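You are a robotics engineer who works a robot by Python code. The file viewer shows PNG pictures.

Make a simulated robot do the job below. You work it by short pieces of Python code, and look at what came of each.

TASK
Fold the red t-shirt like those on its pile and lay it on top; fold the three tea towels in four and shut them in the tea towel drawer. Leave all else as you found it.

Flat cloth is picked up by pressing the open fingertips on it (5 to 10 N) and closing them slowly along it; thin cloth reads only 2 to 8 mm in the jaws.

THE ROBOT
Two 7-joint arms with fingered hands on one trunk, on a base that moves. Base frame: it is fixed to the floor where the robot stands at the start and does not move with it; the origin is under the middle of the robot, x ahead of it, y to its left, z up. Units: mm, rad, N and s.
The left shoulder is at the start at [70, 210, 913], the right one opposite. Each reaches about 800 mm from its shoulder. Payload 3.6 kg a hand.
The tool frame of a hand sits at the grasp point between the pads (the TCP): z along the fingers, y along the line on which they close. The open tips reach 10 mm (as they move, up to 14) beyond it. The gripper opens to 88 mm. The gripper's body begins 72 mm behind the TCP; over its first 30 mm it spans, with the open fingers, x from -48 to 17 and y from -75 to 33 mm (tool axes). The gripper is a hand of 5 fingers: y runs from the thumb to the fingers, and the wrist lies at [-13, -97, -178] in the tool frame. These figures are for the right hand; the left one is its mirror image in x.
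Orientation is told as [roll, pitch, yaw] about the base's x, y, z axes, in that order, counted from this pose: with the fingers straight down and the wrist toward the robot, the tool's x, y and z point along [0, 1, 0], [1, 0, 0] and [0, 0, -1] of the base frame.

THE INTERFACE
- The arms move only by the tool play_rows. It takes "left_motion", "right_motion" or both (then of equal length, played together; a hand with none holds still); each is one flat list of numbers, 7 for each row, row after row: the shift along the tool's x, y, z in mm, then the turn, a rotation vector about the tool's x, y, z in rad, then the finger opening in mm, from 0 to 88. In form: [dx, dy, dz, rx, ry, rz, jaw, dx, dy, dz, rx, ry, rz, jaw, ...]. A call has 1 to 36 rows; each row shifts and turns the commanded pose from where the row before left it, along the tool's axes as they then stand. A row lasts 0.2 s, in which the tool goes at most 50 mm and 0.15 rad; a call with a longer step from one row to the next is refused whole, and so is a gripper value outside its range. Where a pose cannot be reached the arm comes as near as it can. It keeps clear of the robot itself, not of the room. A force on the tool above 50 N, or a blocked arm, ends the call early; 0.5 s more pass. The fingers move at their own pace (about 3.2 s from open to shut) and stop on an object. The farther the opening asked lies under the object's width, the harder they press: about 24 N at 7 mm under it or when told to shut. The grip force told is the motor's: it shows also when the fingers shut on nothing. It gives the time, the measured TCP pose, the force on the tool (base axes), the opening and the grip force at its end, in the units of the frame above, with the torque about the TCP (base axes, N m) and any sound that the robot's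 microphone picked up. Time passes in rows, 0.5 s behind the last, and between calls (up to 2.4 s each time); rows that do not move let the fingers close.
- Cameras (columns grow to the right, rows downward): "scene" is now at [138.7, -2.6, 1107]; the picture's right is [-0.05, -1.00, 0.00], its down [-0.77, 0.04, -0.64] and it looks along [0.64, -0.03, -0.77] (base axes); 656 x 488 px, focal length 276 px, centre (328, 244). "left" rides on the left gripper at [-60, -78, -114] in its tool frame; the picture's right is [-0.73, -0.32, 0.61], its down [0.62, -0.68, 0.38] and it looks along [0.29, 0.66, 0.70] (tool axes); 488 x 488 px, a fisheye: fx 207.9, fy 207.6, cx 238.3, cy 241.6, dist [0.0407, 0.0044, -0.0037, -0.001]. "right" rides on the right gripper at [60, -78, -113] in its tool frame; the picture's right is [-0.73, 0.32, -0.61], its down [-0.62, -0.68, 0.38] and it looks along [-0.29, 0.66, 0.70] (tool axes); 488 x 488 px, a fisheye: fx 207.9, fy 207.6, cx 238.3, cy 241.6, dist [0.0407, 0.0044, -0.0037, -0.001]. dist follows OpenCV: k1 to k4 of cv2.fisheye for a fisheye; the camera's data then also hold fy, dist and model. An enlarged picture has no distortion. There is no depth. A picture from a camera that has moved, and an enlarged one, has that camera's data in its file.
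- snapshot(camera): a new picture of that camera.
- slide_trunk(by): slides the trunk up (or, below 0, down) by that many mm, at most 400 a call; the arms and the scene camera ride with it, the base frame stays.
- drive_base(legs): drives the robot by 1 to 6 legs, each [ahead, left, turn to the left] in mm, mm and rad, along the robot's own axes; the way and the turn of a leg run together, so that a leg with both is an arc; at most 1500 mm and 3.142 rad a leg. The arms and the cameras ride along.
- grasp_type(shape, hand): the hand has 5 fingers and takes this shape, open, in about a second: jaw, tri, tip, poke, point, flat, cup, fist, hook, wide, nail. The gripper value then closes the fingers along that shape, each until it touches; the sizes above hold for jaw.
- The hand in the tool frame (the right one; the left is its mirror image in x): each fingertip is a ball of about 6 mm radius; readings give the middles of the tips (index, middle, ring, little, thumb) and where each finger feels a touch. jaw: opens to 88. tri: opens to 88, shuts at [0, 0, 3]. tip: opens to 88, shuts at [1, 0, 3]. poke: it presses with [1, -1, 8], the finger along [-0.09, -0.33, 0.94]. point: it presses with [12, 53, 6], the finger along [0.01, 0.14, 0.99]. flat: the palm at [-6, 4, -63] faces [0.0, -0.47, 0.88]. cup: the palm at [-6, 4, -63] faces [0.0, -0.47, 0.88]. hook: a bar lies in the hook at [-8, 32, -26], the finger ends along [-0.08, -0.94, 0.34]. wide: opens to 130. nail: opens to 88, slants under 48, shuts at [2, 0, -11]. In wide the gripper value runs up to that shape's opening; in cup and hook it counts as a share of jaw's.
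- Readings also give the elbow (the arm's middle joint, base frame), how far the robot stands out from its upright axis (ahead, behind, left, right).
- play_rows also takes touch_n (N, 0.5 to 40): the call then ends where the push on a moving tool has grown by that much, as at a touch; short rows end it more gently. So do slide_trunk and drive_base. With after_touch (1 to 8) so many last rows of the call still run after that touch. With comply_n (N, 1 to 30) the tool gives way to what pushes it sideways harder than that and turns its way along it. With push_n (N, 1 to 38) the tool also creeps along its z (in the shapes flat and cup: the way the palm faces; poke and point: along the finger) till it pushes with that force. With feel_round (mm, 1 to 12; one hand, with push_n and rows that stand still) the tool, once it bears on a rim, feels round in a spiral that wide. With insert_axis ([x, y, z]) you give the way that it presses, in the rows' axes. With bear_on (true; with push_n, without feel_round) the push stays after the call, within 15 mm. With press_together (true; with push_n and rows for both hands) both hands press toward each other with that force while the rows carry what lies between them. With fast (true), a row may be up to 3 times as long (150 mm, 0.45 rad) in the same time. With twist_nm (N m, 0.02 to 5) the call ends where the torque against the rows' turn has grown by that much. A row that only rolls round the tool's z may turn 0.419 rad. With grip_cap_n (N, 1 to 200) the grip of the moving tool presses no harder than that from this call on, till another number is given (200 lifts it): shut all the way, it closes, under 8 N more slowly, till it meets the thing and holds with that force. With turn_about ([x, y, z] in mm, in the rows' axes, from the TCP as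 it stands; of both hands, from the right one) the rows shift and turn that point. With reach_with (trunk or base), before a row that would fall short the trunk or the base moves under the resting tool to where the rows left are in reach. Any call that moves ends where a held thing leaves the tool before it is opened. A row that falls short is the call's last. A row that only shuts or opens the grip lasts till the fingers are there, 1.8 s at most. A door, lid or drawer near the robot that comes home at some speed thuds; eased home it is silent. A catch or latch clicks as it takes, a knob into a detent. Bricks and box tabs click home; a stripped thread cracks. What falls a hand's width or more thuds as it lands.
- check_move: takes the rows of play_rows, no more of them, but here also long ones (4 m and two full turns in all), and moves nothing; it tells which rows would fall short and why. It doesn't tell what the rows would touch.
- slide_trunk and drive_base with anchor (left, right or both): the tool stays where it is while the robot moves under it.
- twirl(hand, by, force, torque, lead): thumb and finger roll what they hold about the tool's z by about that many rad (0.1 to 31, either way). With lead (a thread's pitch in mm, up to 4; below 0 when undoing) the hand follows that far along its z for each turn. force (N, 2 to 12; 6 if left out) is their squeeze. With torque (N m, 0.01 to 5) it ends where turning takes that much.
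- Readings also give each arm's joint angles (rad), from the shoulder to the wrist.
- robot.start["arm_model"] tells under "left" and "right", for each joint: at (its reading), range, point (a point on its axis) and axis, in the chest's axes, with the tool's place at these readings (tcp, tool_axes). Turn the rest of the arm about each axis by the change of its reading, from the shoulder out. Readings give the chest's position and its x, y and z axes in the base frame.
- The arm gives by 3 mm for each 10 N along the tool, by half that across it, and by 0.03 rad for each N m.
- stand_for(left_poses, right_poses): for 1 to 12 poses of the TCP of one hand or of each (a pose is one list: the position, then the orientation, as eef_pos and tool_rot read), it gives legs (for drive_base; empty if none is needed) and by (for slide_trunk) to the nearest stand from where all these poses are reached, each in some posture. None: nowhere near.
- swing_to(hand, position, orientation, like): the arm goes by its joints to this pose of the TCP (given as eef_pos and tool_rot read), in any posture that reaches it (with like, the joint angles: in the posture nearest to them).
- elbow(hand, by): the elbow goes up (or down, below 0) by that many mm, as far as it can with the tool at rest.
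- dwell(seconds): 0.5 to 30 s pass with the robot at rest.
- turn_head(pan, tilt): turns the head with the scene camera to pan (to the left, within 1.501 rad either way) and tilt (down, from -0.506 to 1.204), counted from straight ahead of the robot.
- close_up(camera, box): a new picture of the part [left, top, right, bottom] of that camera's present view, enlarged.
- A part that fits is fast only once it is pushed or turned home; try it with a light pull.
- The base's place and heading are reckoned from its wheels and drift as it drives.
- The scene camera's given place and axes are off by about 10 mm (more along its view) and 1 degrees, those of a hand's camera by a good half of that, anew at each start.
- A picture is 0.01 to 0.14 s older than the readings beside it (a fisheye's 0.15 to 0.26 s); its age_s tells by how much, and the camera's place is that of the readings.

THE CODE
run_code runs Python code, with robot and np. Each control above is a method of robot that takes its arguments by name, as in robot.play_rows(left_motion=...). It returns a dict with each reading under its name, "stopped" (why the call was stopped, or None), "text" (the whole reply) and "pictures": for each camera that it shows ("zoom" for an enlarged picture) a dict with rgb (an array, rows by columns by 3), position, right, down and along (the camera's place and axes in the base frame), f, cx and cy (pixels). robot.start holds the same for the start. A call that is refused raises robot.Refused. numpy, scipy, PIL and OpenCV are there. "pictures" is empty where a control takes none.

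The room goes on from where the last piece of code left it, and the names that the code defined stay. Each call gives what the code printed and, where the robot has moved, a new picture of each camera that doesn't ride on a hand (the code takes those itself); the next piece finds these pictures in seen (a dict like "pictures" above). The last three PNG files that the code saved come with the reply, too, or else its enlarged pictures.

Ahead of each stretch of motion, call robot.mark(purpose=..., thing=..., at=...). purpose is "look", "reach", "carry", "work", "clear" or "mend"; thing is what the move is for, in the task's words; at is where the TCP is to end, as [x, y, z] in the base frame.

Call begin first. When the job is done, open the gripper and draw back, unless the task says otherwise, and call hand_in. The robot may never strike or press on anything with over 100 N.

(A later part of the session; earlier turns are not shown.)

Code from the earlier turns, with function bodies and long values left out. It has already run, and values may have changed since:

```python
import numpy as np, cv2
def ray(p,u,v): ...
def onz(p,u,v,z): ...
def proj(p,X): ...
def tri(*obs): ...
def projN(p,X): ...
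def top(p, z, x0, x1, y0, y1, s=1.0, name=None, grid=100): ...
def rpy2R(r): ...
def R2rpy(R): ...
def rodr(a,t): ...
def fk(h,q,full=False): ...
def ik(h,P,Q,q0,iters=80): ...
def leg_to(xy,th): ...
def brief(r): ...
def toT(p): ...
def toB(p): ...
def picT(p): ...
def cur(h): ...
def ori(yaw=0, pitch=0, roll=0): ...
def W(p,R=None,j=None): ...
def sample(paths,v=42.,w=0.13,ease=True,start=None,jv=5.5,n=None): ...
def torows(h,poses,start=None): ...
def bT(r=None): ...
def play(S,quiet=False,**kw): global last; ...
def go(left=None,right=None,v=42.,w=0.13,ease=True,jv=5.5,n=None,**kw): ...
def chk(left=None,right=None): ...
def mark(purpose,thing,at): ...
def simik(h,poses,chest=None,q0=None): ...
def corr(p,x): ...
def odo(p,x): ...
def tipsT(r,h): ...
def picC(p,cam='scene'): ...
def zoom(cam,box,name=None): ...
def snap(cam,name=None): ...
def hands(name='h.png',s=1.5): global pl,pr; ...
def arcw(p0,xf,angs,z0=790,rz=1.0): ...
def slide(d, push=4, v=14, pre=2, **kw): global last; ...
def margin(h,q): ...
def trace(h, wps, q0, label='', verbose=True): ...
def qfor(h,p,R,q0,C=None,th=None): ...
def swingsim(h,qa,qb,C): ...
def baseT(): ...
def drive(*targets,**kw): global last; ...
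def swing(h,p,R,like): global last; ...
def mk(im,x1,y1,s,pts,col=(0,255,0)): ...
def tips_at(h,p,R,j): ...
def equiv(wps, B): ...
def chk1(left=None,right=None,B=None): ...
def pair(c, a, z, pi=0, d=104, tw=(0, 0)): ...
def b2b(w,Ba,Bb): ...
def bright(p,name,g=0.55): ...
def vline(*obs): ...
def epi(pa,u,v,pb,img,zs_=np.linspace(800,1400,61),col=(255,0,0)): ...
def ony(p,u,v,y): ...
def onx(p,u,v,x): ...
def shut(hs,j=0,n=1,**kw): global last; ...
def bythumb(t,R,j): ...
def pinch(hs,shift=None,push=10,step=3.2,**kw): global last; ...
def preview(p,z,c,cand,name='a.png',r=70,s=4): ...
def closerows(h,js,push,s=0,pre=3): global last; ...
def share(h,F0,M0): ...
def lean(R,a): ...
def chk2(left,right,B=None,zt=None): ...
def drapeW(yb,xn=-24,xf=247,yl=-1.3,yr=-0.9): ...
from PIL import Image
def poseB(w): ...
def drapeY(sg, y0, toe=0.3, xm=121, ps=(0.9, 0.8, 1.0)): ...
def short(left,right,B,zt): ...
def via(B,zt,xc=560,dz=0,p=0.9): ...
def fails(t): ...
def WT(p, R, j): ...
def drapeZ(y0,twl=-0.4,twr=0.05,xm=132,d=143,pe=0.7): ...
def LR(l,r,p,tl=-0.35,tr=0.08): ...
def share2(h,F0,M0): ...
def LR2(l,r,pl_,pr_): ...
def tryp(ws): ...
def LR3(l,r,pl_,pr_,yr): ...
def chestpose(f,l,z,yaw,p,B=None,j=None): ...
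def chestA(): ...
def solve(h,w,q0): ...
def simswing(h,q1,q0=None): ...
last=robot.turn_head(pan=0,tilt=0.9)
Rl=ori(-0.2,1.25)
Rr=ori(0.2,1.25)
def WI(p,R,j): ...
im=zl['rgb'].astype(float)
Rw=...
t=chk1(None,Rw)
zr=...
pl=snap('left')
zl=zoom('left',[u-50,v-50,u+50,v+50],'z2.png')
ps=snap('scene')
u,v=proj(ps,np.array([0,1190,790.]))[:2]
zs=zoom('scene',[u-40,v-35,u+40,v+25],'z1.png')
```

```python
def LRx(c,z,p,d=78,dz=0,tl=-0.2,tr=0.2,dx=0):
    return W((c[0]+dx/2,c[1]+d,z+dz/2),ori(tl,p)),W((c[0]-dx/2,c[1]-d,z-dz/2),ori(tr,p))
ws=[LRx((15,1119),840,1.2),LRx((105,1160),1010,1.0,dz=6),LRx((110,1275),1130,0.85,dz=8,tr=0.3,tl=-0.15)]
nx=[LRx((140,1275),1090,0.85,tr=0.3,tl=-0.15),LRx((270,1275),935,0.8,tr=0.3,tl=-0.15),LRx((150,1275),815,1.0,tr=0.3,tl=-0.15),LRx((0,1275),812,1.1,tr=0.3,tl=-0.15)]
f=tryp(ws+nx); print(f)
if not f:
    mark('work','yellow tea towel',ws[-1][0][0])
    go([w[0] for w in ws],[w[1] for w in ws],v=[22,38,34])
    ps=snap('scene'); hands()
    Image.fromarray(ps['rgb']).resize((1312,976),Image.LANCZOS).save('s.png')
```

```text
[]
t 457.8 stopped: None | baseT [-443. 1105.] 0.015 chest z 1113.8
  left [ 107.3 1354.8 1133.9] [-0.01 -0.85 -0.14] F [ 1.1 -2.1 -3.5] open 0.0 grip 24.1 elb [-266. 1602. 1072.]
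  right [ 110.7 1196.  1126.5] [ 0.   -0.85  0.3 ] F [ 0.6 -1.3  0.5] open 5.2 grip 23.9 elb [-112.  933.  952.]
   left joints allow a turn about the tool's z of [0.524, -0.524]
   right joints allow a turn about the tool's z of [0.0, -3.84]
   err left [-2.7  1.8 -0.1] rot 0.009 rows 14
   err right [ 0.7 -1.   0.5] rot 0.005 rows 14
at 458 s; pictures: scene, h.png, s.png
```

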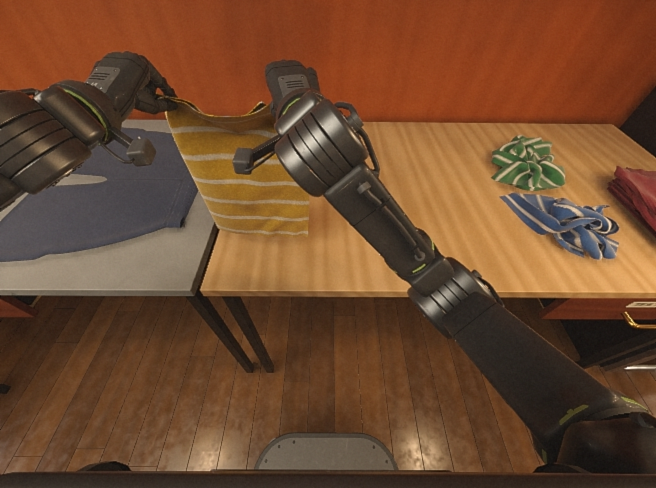

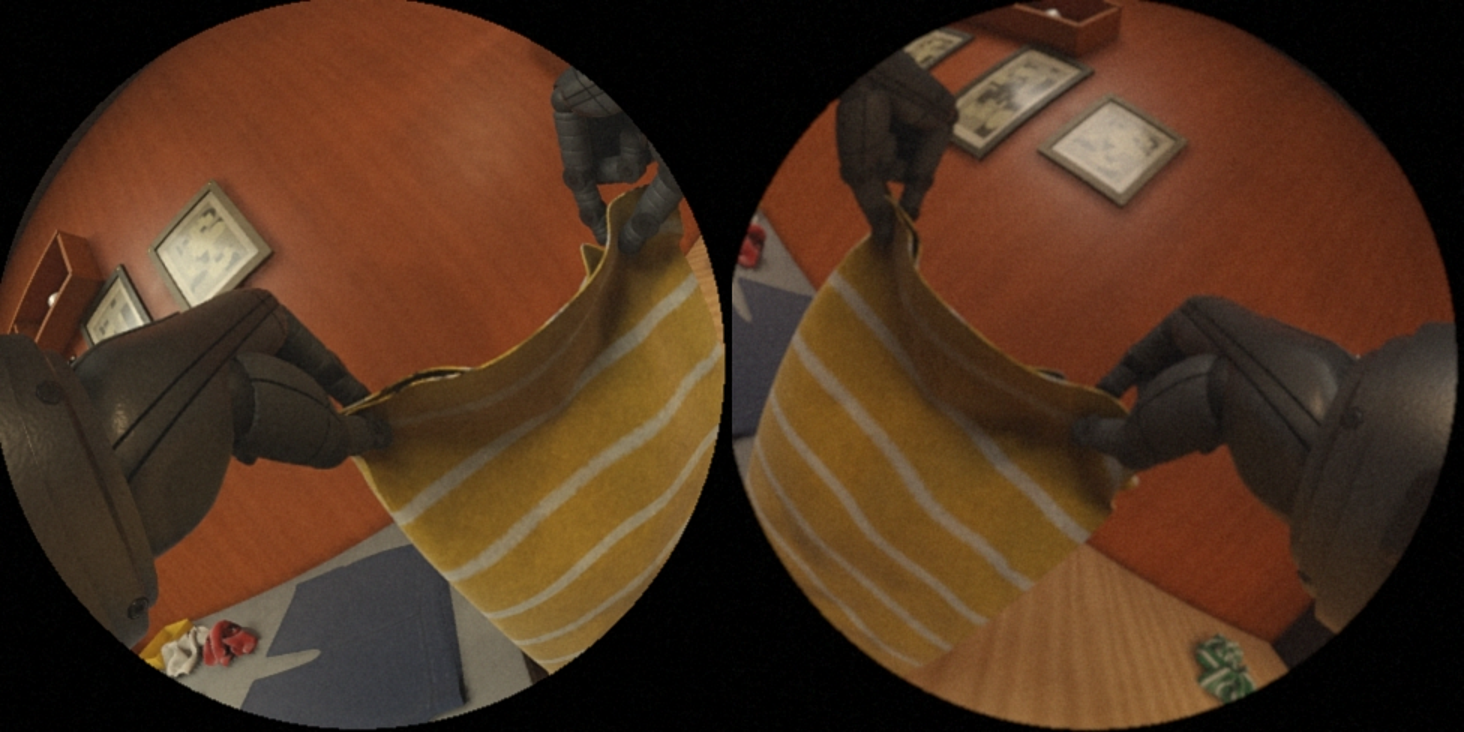

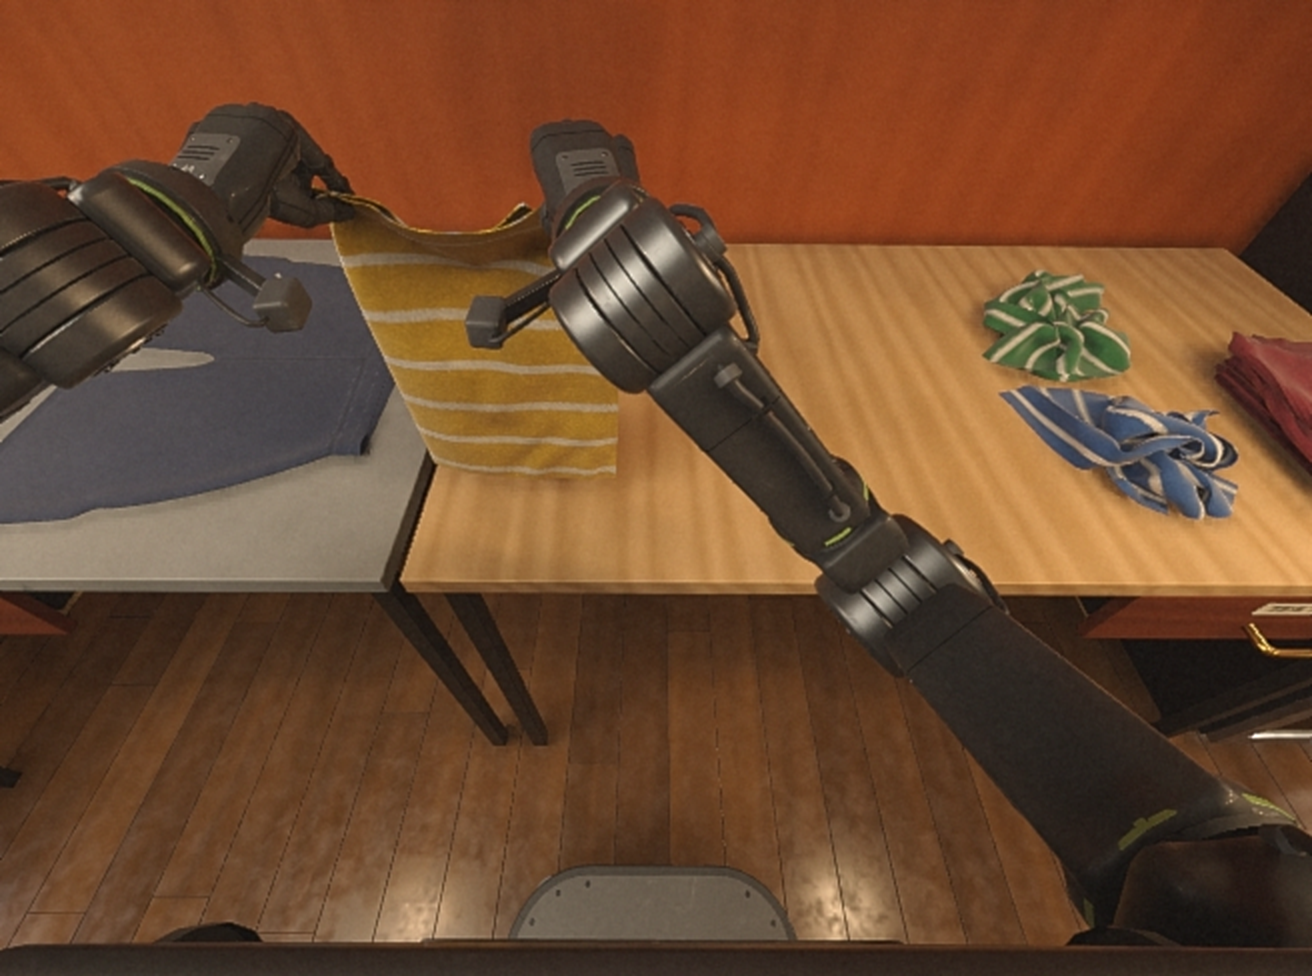

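```python
for x in (110,125,140): print(x,[onx(ps,u/2,v/2,x).round(0) for u,v in ((437,468),(616,474),(331,222),(617,400))])
ps=snap('scene'); zs=zoom('scene',[190,150,330,255],'z1.png')
for x in (125,): print(x,[onx(ps,u/2,v/2,x).round(0) for u,v in ((437,468),(616,474),(331,222),(617,400))])
```

```text
110 [array([ 110., 1377.,  828.]), array([ 110., 1166.,  824.]), array([ 110., 1372., 1117.]), array([ 110., 1160.,  940.])]
125 [array([ 125., 1386.,  810.]), array([ 125., 1168.,  806.]), array([ 125., 1381., 1110.]), array([ 125., 1161.,  927.])]
140 [array([ 140., 1396.,  793.]), array([ 140., 1170.,  788.]), array([ 140., 1390., 1102.]), array([ 140., 1163.,  913.])]
125 [array([ 125., 1386.,  810.]), array([ 125., 1168.,  806.]), array([ 125., 1381., 1110.]), array([ 125., 1161.,  927.])]
at 459 s; pictures: z1.png
```

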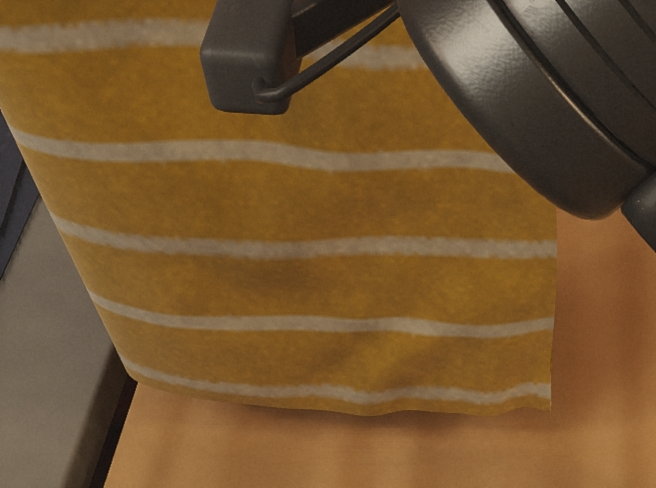

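```python
kw=dict(tr=0.3,tl=-0.15,d=82)
ws=[LRx((132,1271),1100,0.85,dz=6,**kw),LRx((220,1269),1015,0.85,dz=6,**kw),LRx((296,1268),925,0.8,dz=4,**kw)]
nx=[LRx((230,1268),880,0.9,**kw),LRx((170,1268),815,1.1,**kw),LRx((0,1268),812,1.2,**kw)]
f=tryp(ws+nx); print(f)
if not f:
    mark('work','yellow tea towel',ws[-1][0][0])
    go([w[0] for w in ws],[w[1] for w in ws],v=[24,30,28])
    ps=snap('scene'); hands()
    u,v=proj(ps,np.array([220,1270,820.]))[:2]
    zs=zoom('scene',[u-80,v-65,u+80,v+55],'z1.png')
    top(zs,785,0,400,1050,1450,2,'t.png',50);
```

```text
[]
t 461.7 stopped: None | baseT [-443. 1105.] 0.015 chest z 1113.1
  left [ 296.1 1350.9  927.2] [ 0.01 -0.8  -0.15] F [ 1.1 -1.9 -3.1] open 0.0 grip 24.1 elb [-171. 1497.  971.]
  right [ 294.3 1185.7  921.6] [-0.  -0.8  0.3] F [ 0.5 -1.2  1. ] open 4.9 grip 24.0 elb [-115.  929.  946.]
   left joints allow a turn about the tool's z of [1.745, -2.793]
   right joints allow a turn about the tool's z of [0.698, -1.396]
   err left [0.1 0.9 0.2] rot 0.006 rows 11
   err right [-1.7 -0.3 -1.4] rot 0.002 rows 11
at 462 s; pictures: scene, h.png, z1.png, t.png
```

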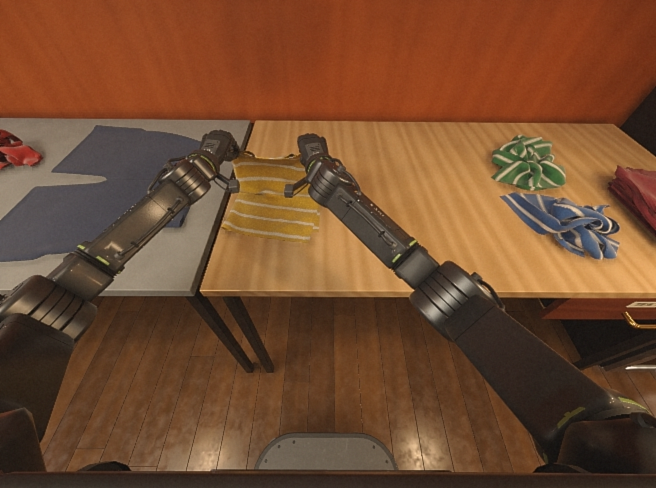

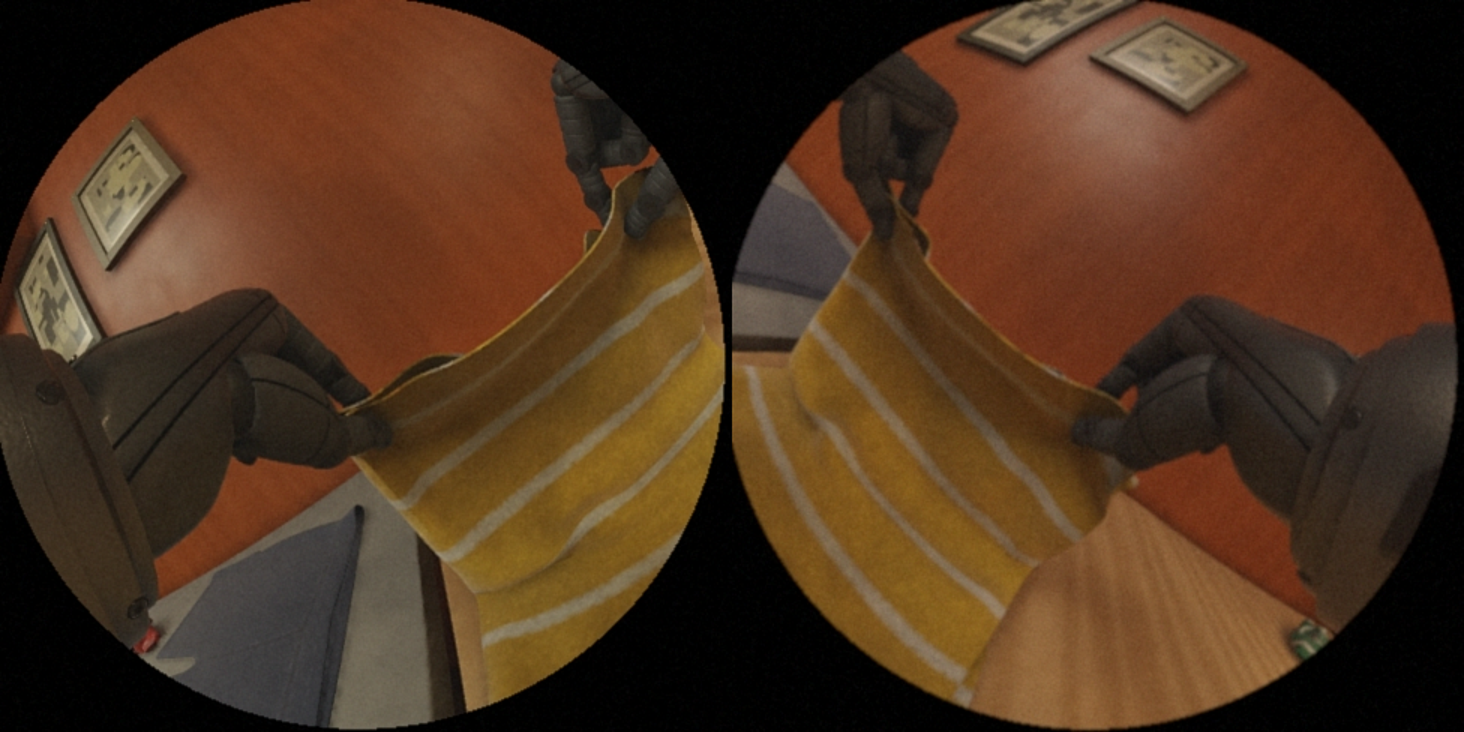

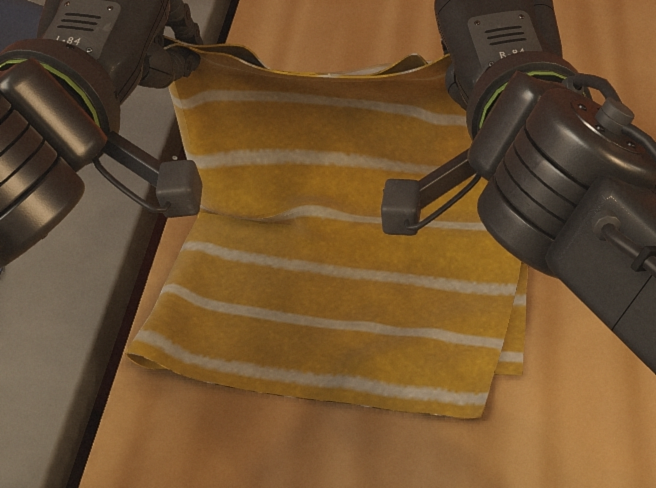

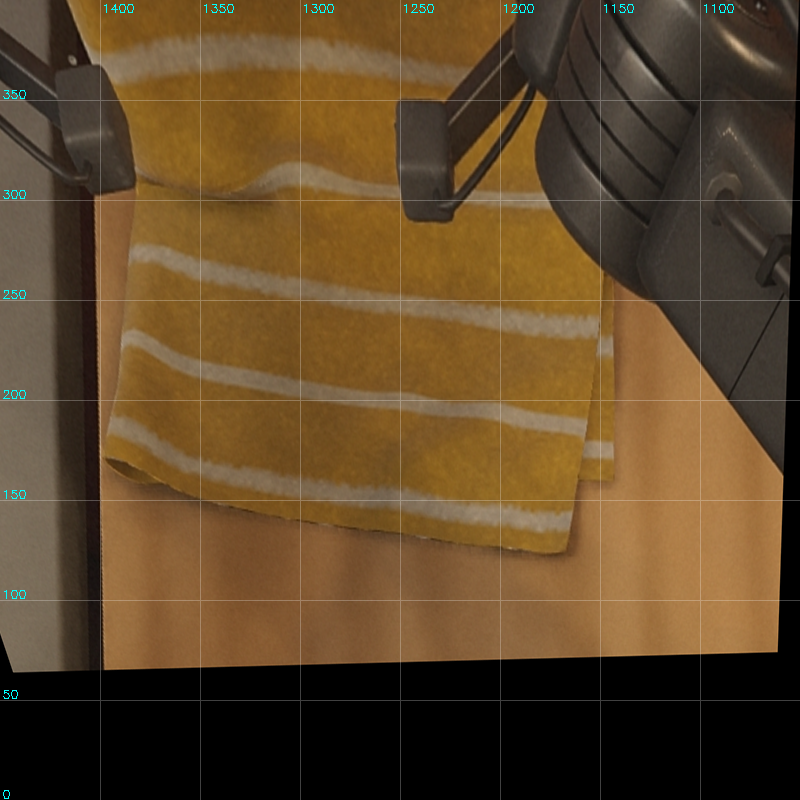

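```python
ws=[LRx((235,1266),1020,0.85,dz=2,**kw),LRx((192,1264),1086,0.85,dz=0,**kw),LRx((204,1264),1072,0.85,dz=0,**kw),LRx((262,1264),1000,0.9,dz=0,**kw),LRx((316,1264),925,0.9,dz=0,**kw)]
nx=[LRx((250,1264),880,0.9,**kw),LRx((190,1264),815,1.1,**kw),LRx((0,1264),812,1.2,**kw)]
f=tryp(ws+nx); print(f)
if not f:
    mark('work','yellow tea towel',ws[-1][0][0])
    go([w[0] for w in ws],[w[1] for w in ws],v=[30,24,12,26,26])
    ps=snap('scene')
    u,v=proj(ps,np.array([240,1270,820.]))[:2]
    zs=zoom('scene',[u-80,v-65,u+80,v+55],'z1.png')
    top(zs,785,0,400,1050,1450,2,'t.png',50);
```

```text
[]
t 465.9 stopped: None | baseT [-443. 1105.] 0.015 chest z 1113.3
  left [ 315.9 1345.6  925.2] [-0.01 -0.9  -0.15] F [ 0.6 -2.  -3.3] open 0.0 grip 23.9 elb [-163. 1470.  953.]
  right [ 316.4 1182.8  925. ] [ 0.  -0.9  0.3] F [ 0.3 -1.7  1.2] open 4.9 grip 23.7 elb [-110.  937.  957.]
   left joints allow a turn about the tool's z of [1.571, -2.618]
   right joints allow a turn about the tool's z of [0.698, -1.222]
   err left [-0.1 -0.4  0.2] rot 0.01 rows 17
   err right [0.4 0.8 0. ] rot 0.003 rows 17
at 466 s; pictures: scene, z1.png, t.png
```

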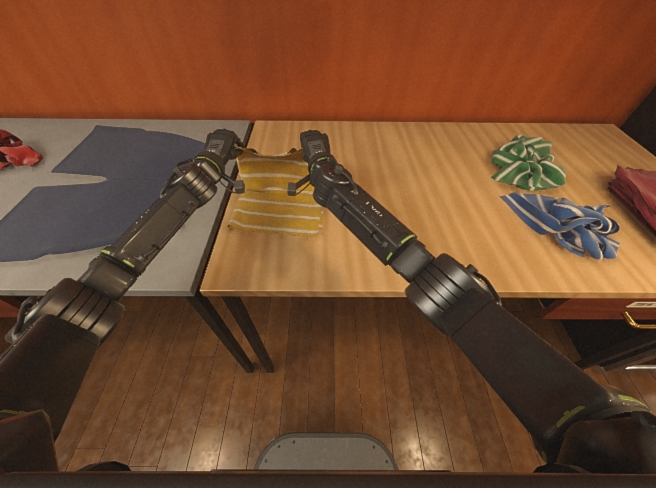

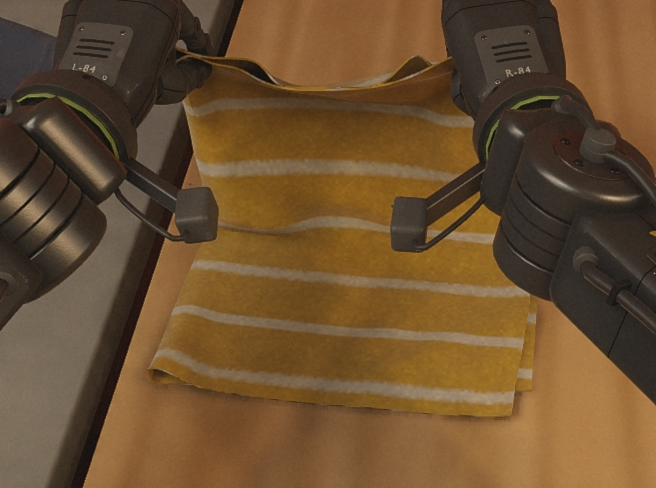

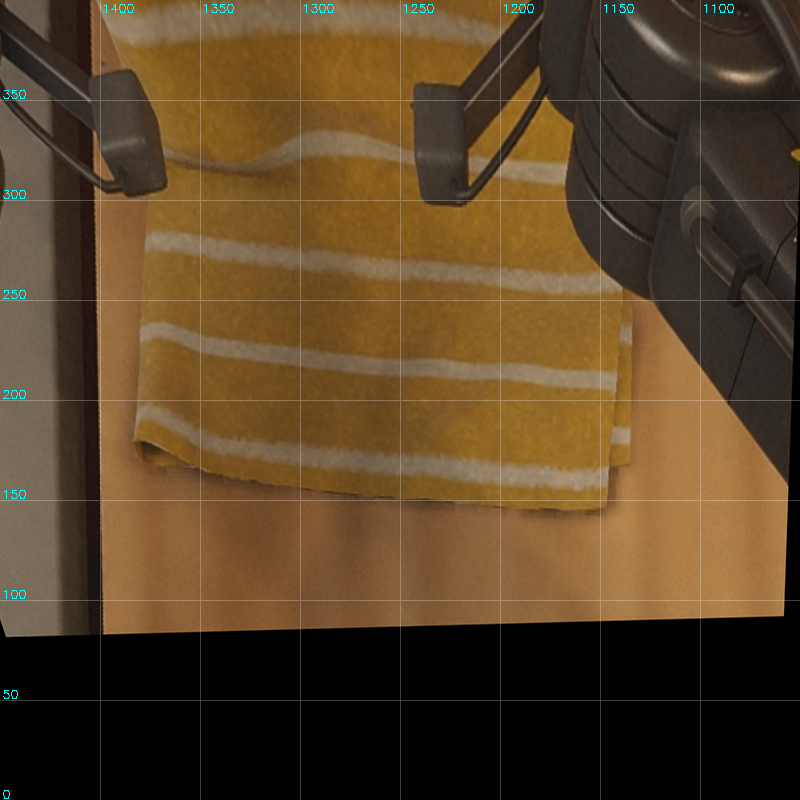

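```python
ws=[LRx((312,1264),912,0.9,**kw),LRx((255,1262),880,0.9,dx=6,**kw),LRx((205,1261),830,0.9,dx=8,**kw),LRx((193,1260),812,0.9,dx=8,dz=6,**kw)]
f=tryp(ws); print(f)
if not f:
    mark('work','yellow tea towel',ws[-1][0][0])
    go([w[0] for w in ws],[w[1] for w in ws],v=[12,22,20,10])
    ps=snap('scene'); hands()
    u,v=proj(ps,np.array([240,1270,800.]))[:2]
    zs=zoom('scene',[u-80,v-60,u+80,v+60],'z1.png')
    top(zs,790,0,400,1050,1450,2,'t.png',50);
```

```text
[]
t 468.9 stopped: None | baseT [-443. 1105.] 0.015 chest z 1113.3
  left [ 198.4 1342.   814.3] [ 0.01 -0.9  -0.15] F [ 0.9 -2.5 -3.1] open 0.0 grip 24.4 elb [-282. 1456.  855.]
  right [ 188.4 1177.5  809. ] [ 0.  -0.9  0.3] F [ 0.7 -1.1  1.5] open 4.9 grip 23.7 elb [-196.  889.  861.]
   left joints allow a turn about the tool's z of [5.061, -1.047]
   right joints allow a turn about the tool's z of [0.698, -5.585]
   err left [ 1.4 -0.  -0.7] rot 0.005 rows 12
   err right [-0.6 -0.5  0. ] rot 0.005 rows 12
at 469 s; pictures: scene, h.png, z1.png, t.png
```

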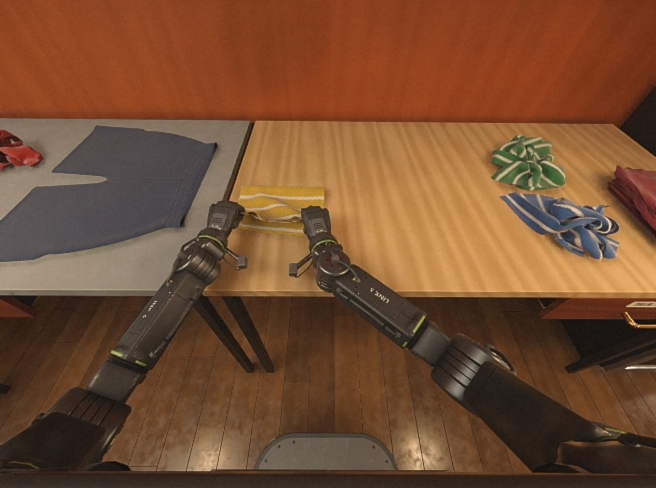

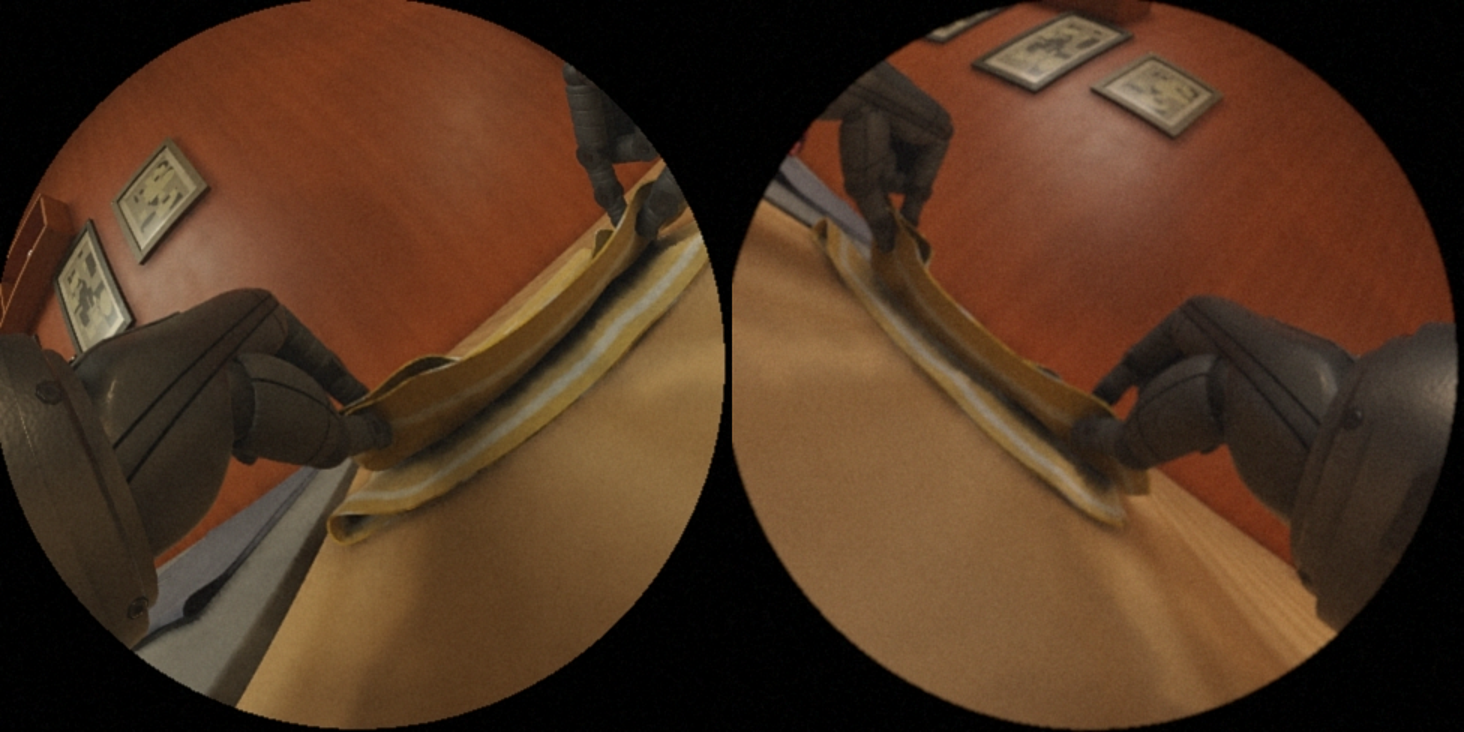

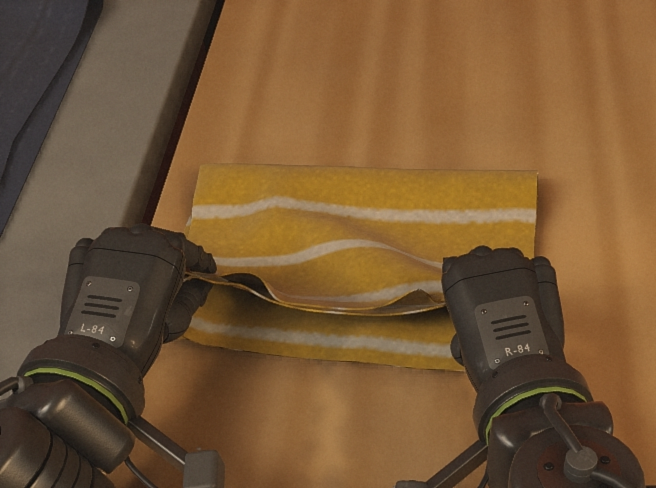

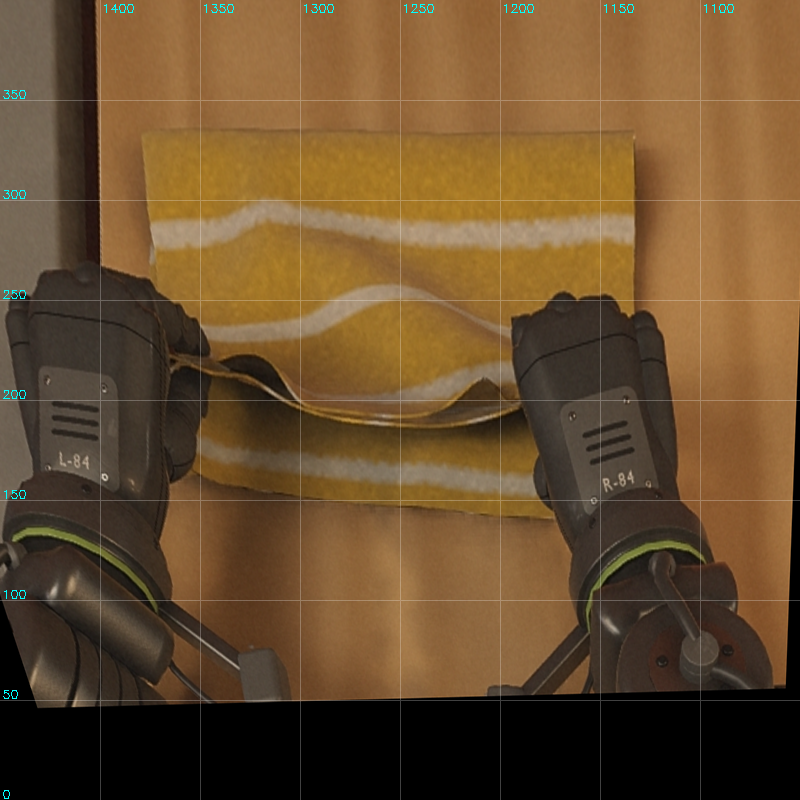

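```python
kw=dict(tr=0.3,tl=-0.15,d=85)
l,r=LRx((188,1260),803,0.75,dx=8,**kw)
mark('work','yellow tea towel',l[0])
go([l],[r],v=8,w=0.08,quiet=True)
l2,r2=LRx((187,1260),791,0.75,dx=8,**kw)
go([l2],[r2],v=3,ease=False,touch_n=3)
pL,pR=cur('left')[0],cur('right')[0]; z=(pL[2]+pR[2])/2
l3,r3=W((0,pL[1]+2,z-0.3),l[1]),W((0,pR[1]+2,z-0.3),r[1])
print(chk1([l3],[r3]))
```

```text
t 471.8 stopped: stopped in row 5 (right hand): the force on the tool changed by as much as was asked; the commanded pose now lies on the row's line, as far along as the tool got | baseT [-443. 1105.] 0.015 chest z 1113.2
  left [ 190.9 1344.6  795.5] [-0.   -0.75 -0.15] F [ 0.7 -4.7 -2.4] open 0.0 grip 23.8 elb [-270. 1494.  885.]
  right [ 182.8 1175.5  795.9] [ 0.   -0.75  0.3 ] F [1.6 1.1 1.9] open 3.5 grip 24.3 elb [-188.  882.  867.]
   left joints allow a turn about the tool's z of [5.236, -1.745]
   right joints allow a turn about the tool's z of [0.698, -3.84]
   stopped in row 5 (right hand) the force on the tool changed by as much as was asked; the commanded pose now lies on the row's line, as far along as the tool got
   err left [-0.1 -0.4  4.5] rot 0.004 rows 5
   err right [-0.2  0.5  4.9] rot 0.005 rows 5
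every row is in reach
at 472 s; pictures: scene
```

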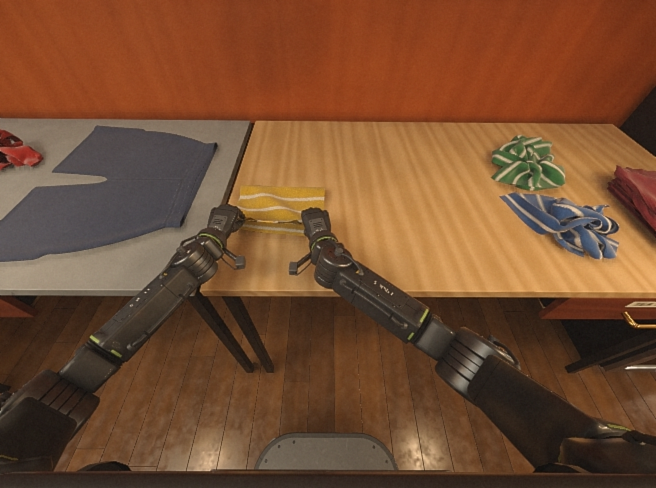

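```python
l3,r3=W((-14,1344,795.2),l[1]),W((-12,1178,795.2),r[1])
mark('carry','yellow tea towel',l3[0])
go([l3],[r3],v=26)
ps=snap('scene'); hands()
u,v=proj(ps,np.array([60,1260,800.]))[:2]
zs=zoom('scene',[u-90,v-68,u+90,v+68],'z1.png')
top(zs,790,-150,250,1050,1450,2,'t.png',50);
```

```text
t 474.1 stopped: None | baseT [-443. 1105.] 0.015 chest z 1113.5
  left [ -13.8 1345.2  795.3] [-0.   -0.75 -0.15] F [ 1.2 -3.6 -1.3] open 0.0 grip 24.3 elb [-462. 1518.  894.]
  right [ -11.9 1176.6  795.3] [-0.01 -0.75  0.3 ] F [1.1 0.3 2.3] open 3.5 grip 23.6 elb [-298.  837.  821.]
   left joints allow a turn about the tool's z of [4.189, -1.396]
   right joints allow a turn about the tool's z of [0.873, -2.443]
   err left [0.2 1.2 0.1] rot 0.007 rows 9
   err right [ 0.1 -1.4  0.1] rot 0.005 rows 9
at 474 s; pictures: scene, h.png, z1.png, t.png
```

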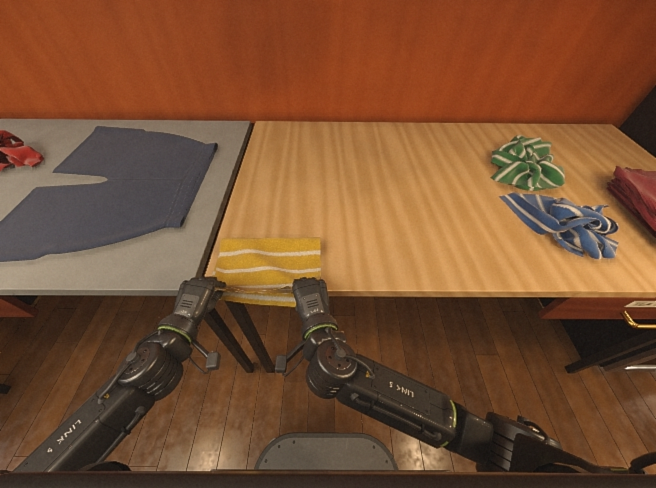

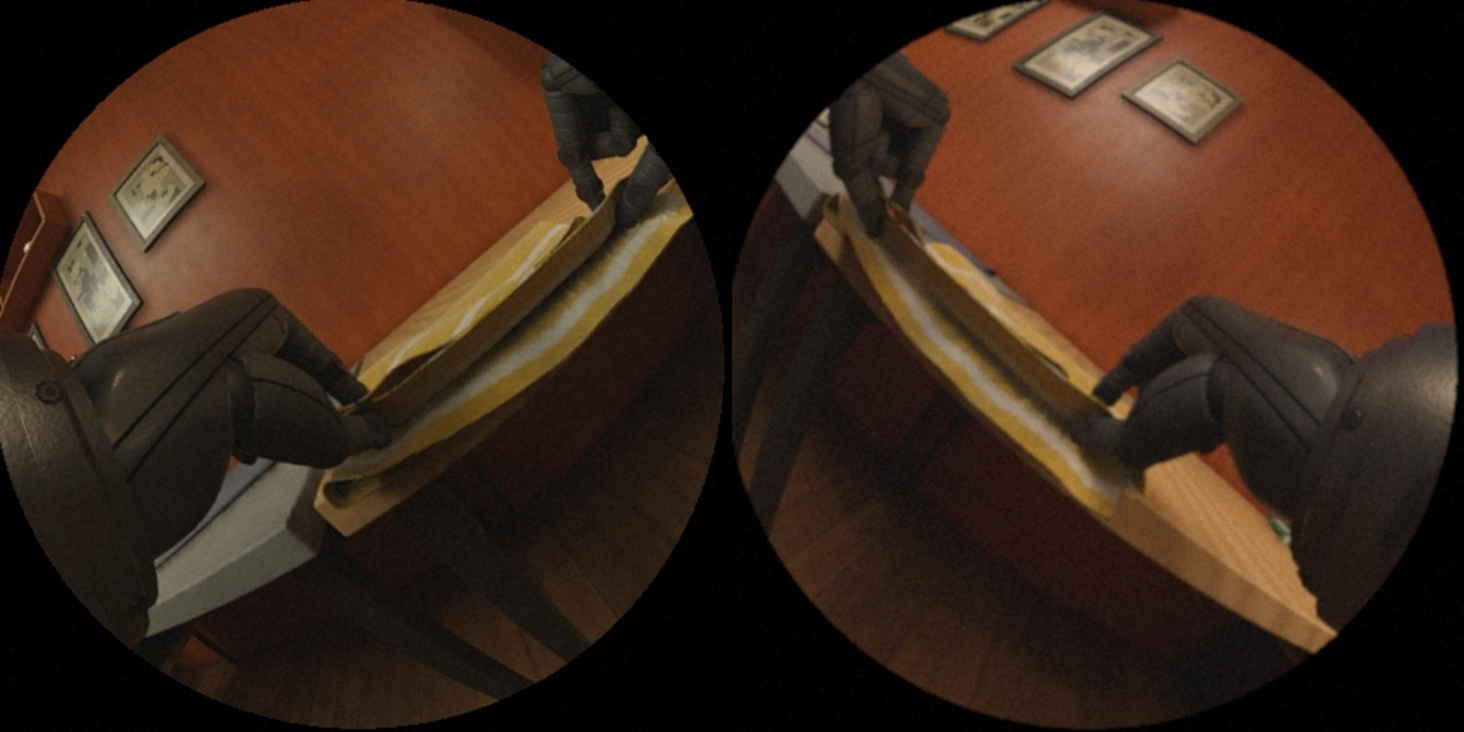

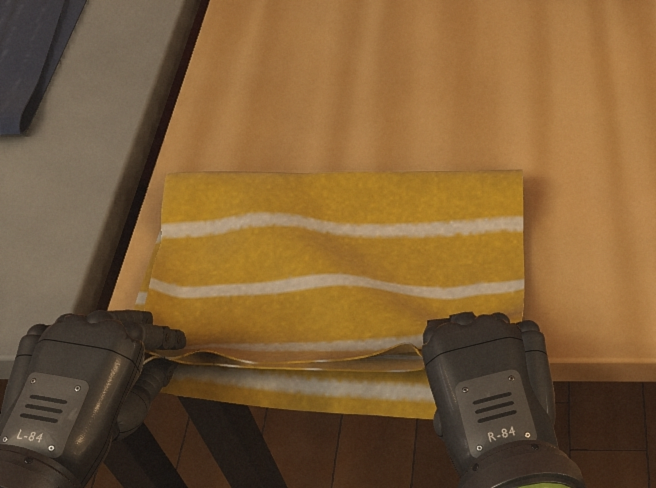

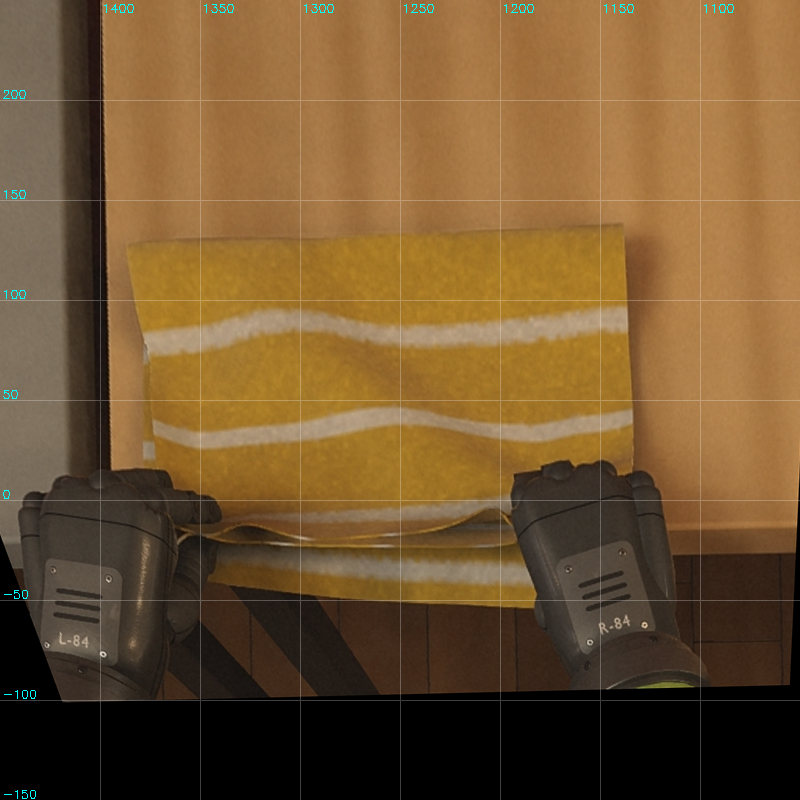

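```python
Rl=ori(-0.15,1.15);Rr=ori(0.3,1.15)
mark('clear','yellow tea towel',np.array([-75,1350,815.]))
go([WT((-17,1344,794),Rl,0)],[WT((-16,1178,794),Rr,0)],v=8,w=0.12,quiet=True)
go([WT((-18,1344,794),Rl,26),WT((-18,1344,794),Rl,26.1)],[WT((-17,1178,794),Rr,26),WT((-17,1178,794),Rr,26.1)],ease=False,quiet=True)
print(last['left_opening'],last['right_opening'])
go([WT((-75,1350,790),Rl,30)],[WT((-75,1165,790),Rr,30)],v=14)
ps=snap('scene'); hands()
u,v=proj(ps,np.array([60,1260,800.]))[:2]
zs=zoom('scene',[u-90,v-68,u+90,v+68],'z1.png')
```

```text
25.5 24.1
t 479.8 stopped: None | baseT [-443. 1105.] 0.015 chest z 1113.6
  left [ -68.7 1348.2  810.2] [-0.   -1.15 -0.15] F [ 0.9 -3.5 -4.8] open 30.4 grip 0.2 elb [-545. 1326.  855.]
  right [ -68.6 1166.5  810.4] [ 0.   -1.15  0.3 ] F [ 1.1 -1.7  1.3] open 28.7 grip 0.1 elb [-341.  815.  819.]
   left joints allow a turn about the tool's z of [2.967, -0.349]
   right joints allow a turn about the tool's z of [1.396, -3.84]
   err left [-0.3 -0.8  0.2] rot 0.001 rows 6
   err right [-0.1 -0.5  0.4] rot 0.004 rows 6
at 480 s; pictures: scene, h.png, z1.png
```

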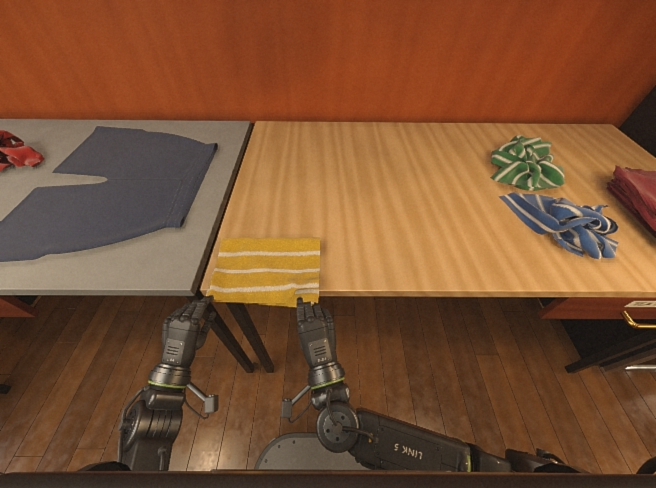

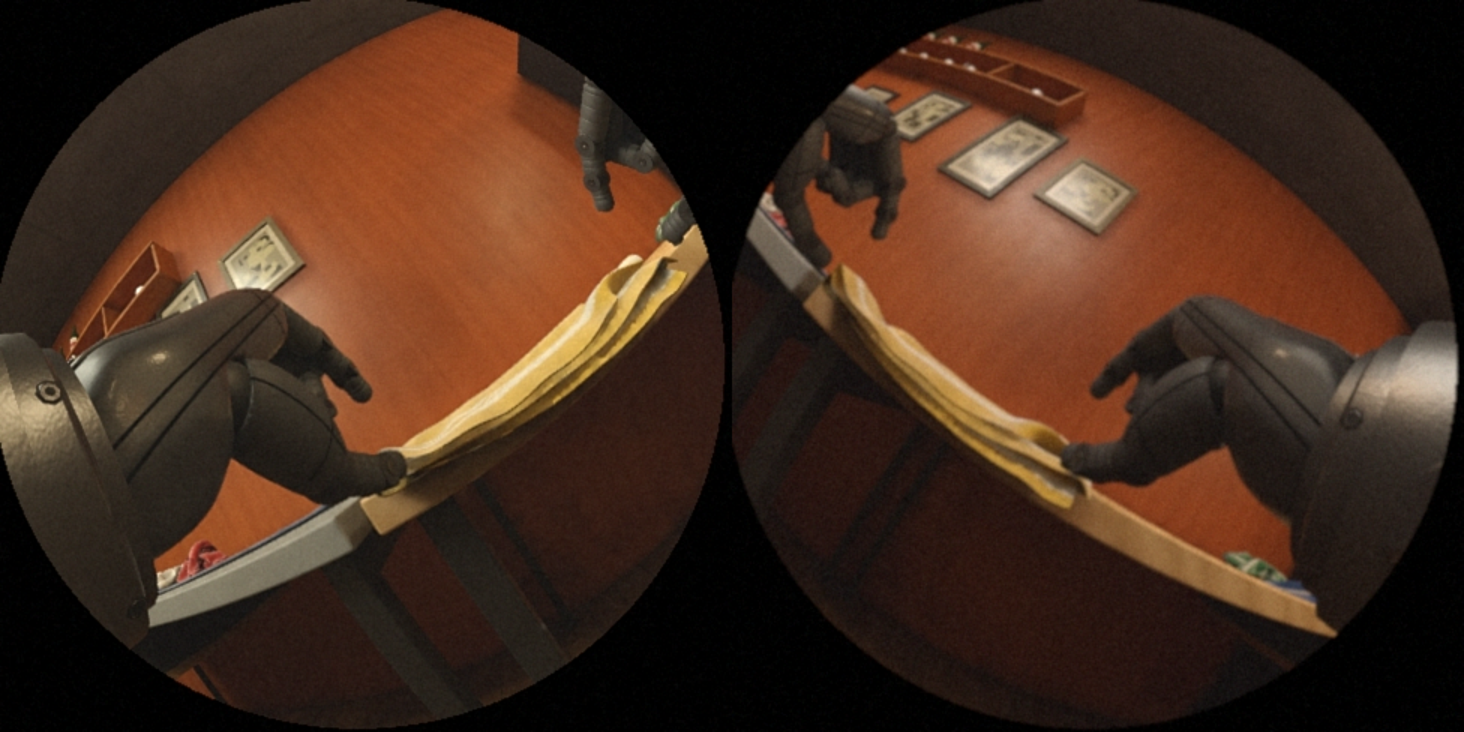

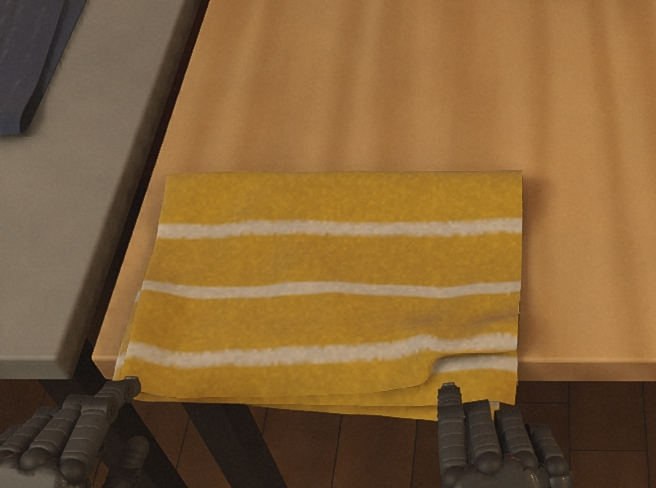

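```python
Lw=[chestpose(400,235,850,-0.15,1.0,j=36),chestpose(470,190,910,-0.2,0.35,j=48)]
Rw=[chestpose(410,20,850,0.25,1.0,j=36),chestpose(470,-190,910,0.2,0.35,j=48)]
t=chk1(Lw,Rw); print(t)
if not fails(t):
    mark('reach','blue tea towel',np.array([40,620,910.]))
    go(Lw,Rw,v=45,w=0.14,quiet=True)
    drive((-432,450,0))
    ps=snap('scene'); Image.fromarray(ps['rgb']).resize((1312,976),Image.LANCZOS).save('s.png')
    u,v=proj(ps,np.array([200,490,800.]))[:2]
    zs=zoom('scene',[u-85,v-64,u+85,v+64],'z1.png')
    top(zs,784,-20,380,300,700,2.2,'t.png',50);
```

```text
every row is in reach
t 485.6 stopped: None | baseT [-435.  468.] 0.003 chest z 1114.3
  left [ 37.4 656.3 910.8] [ 0.   -0.36 -0.19] F [ 0.2 -1.5 -1. ] open 47.2 grip 0.0 elb [-278.  919.  942.]
  right [ 39.1 275.6 909.1] [ 0.   -0.34  0.21] F [ 0.2 -0.7 -0.2] open 46.5 grip 0.0 elb [-271.    3.  969.]
at 486 s; pictures: scene, s.png, z1.png, t.png
```

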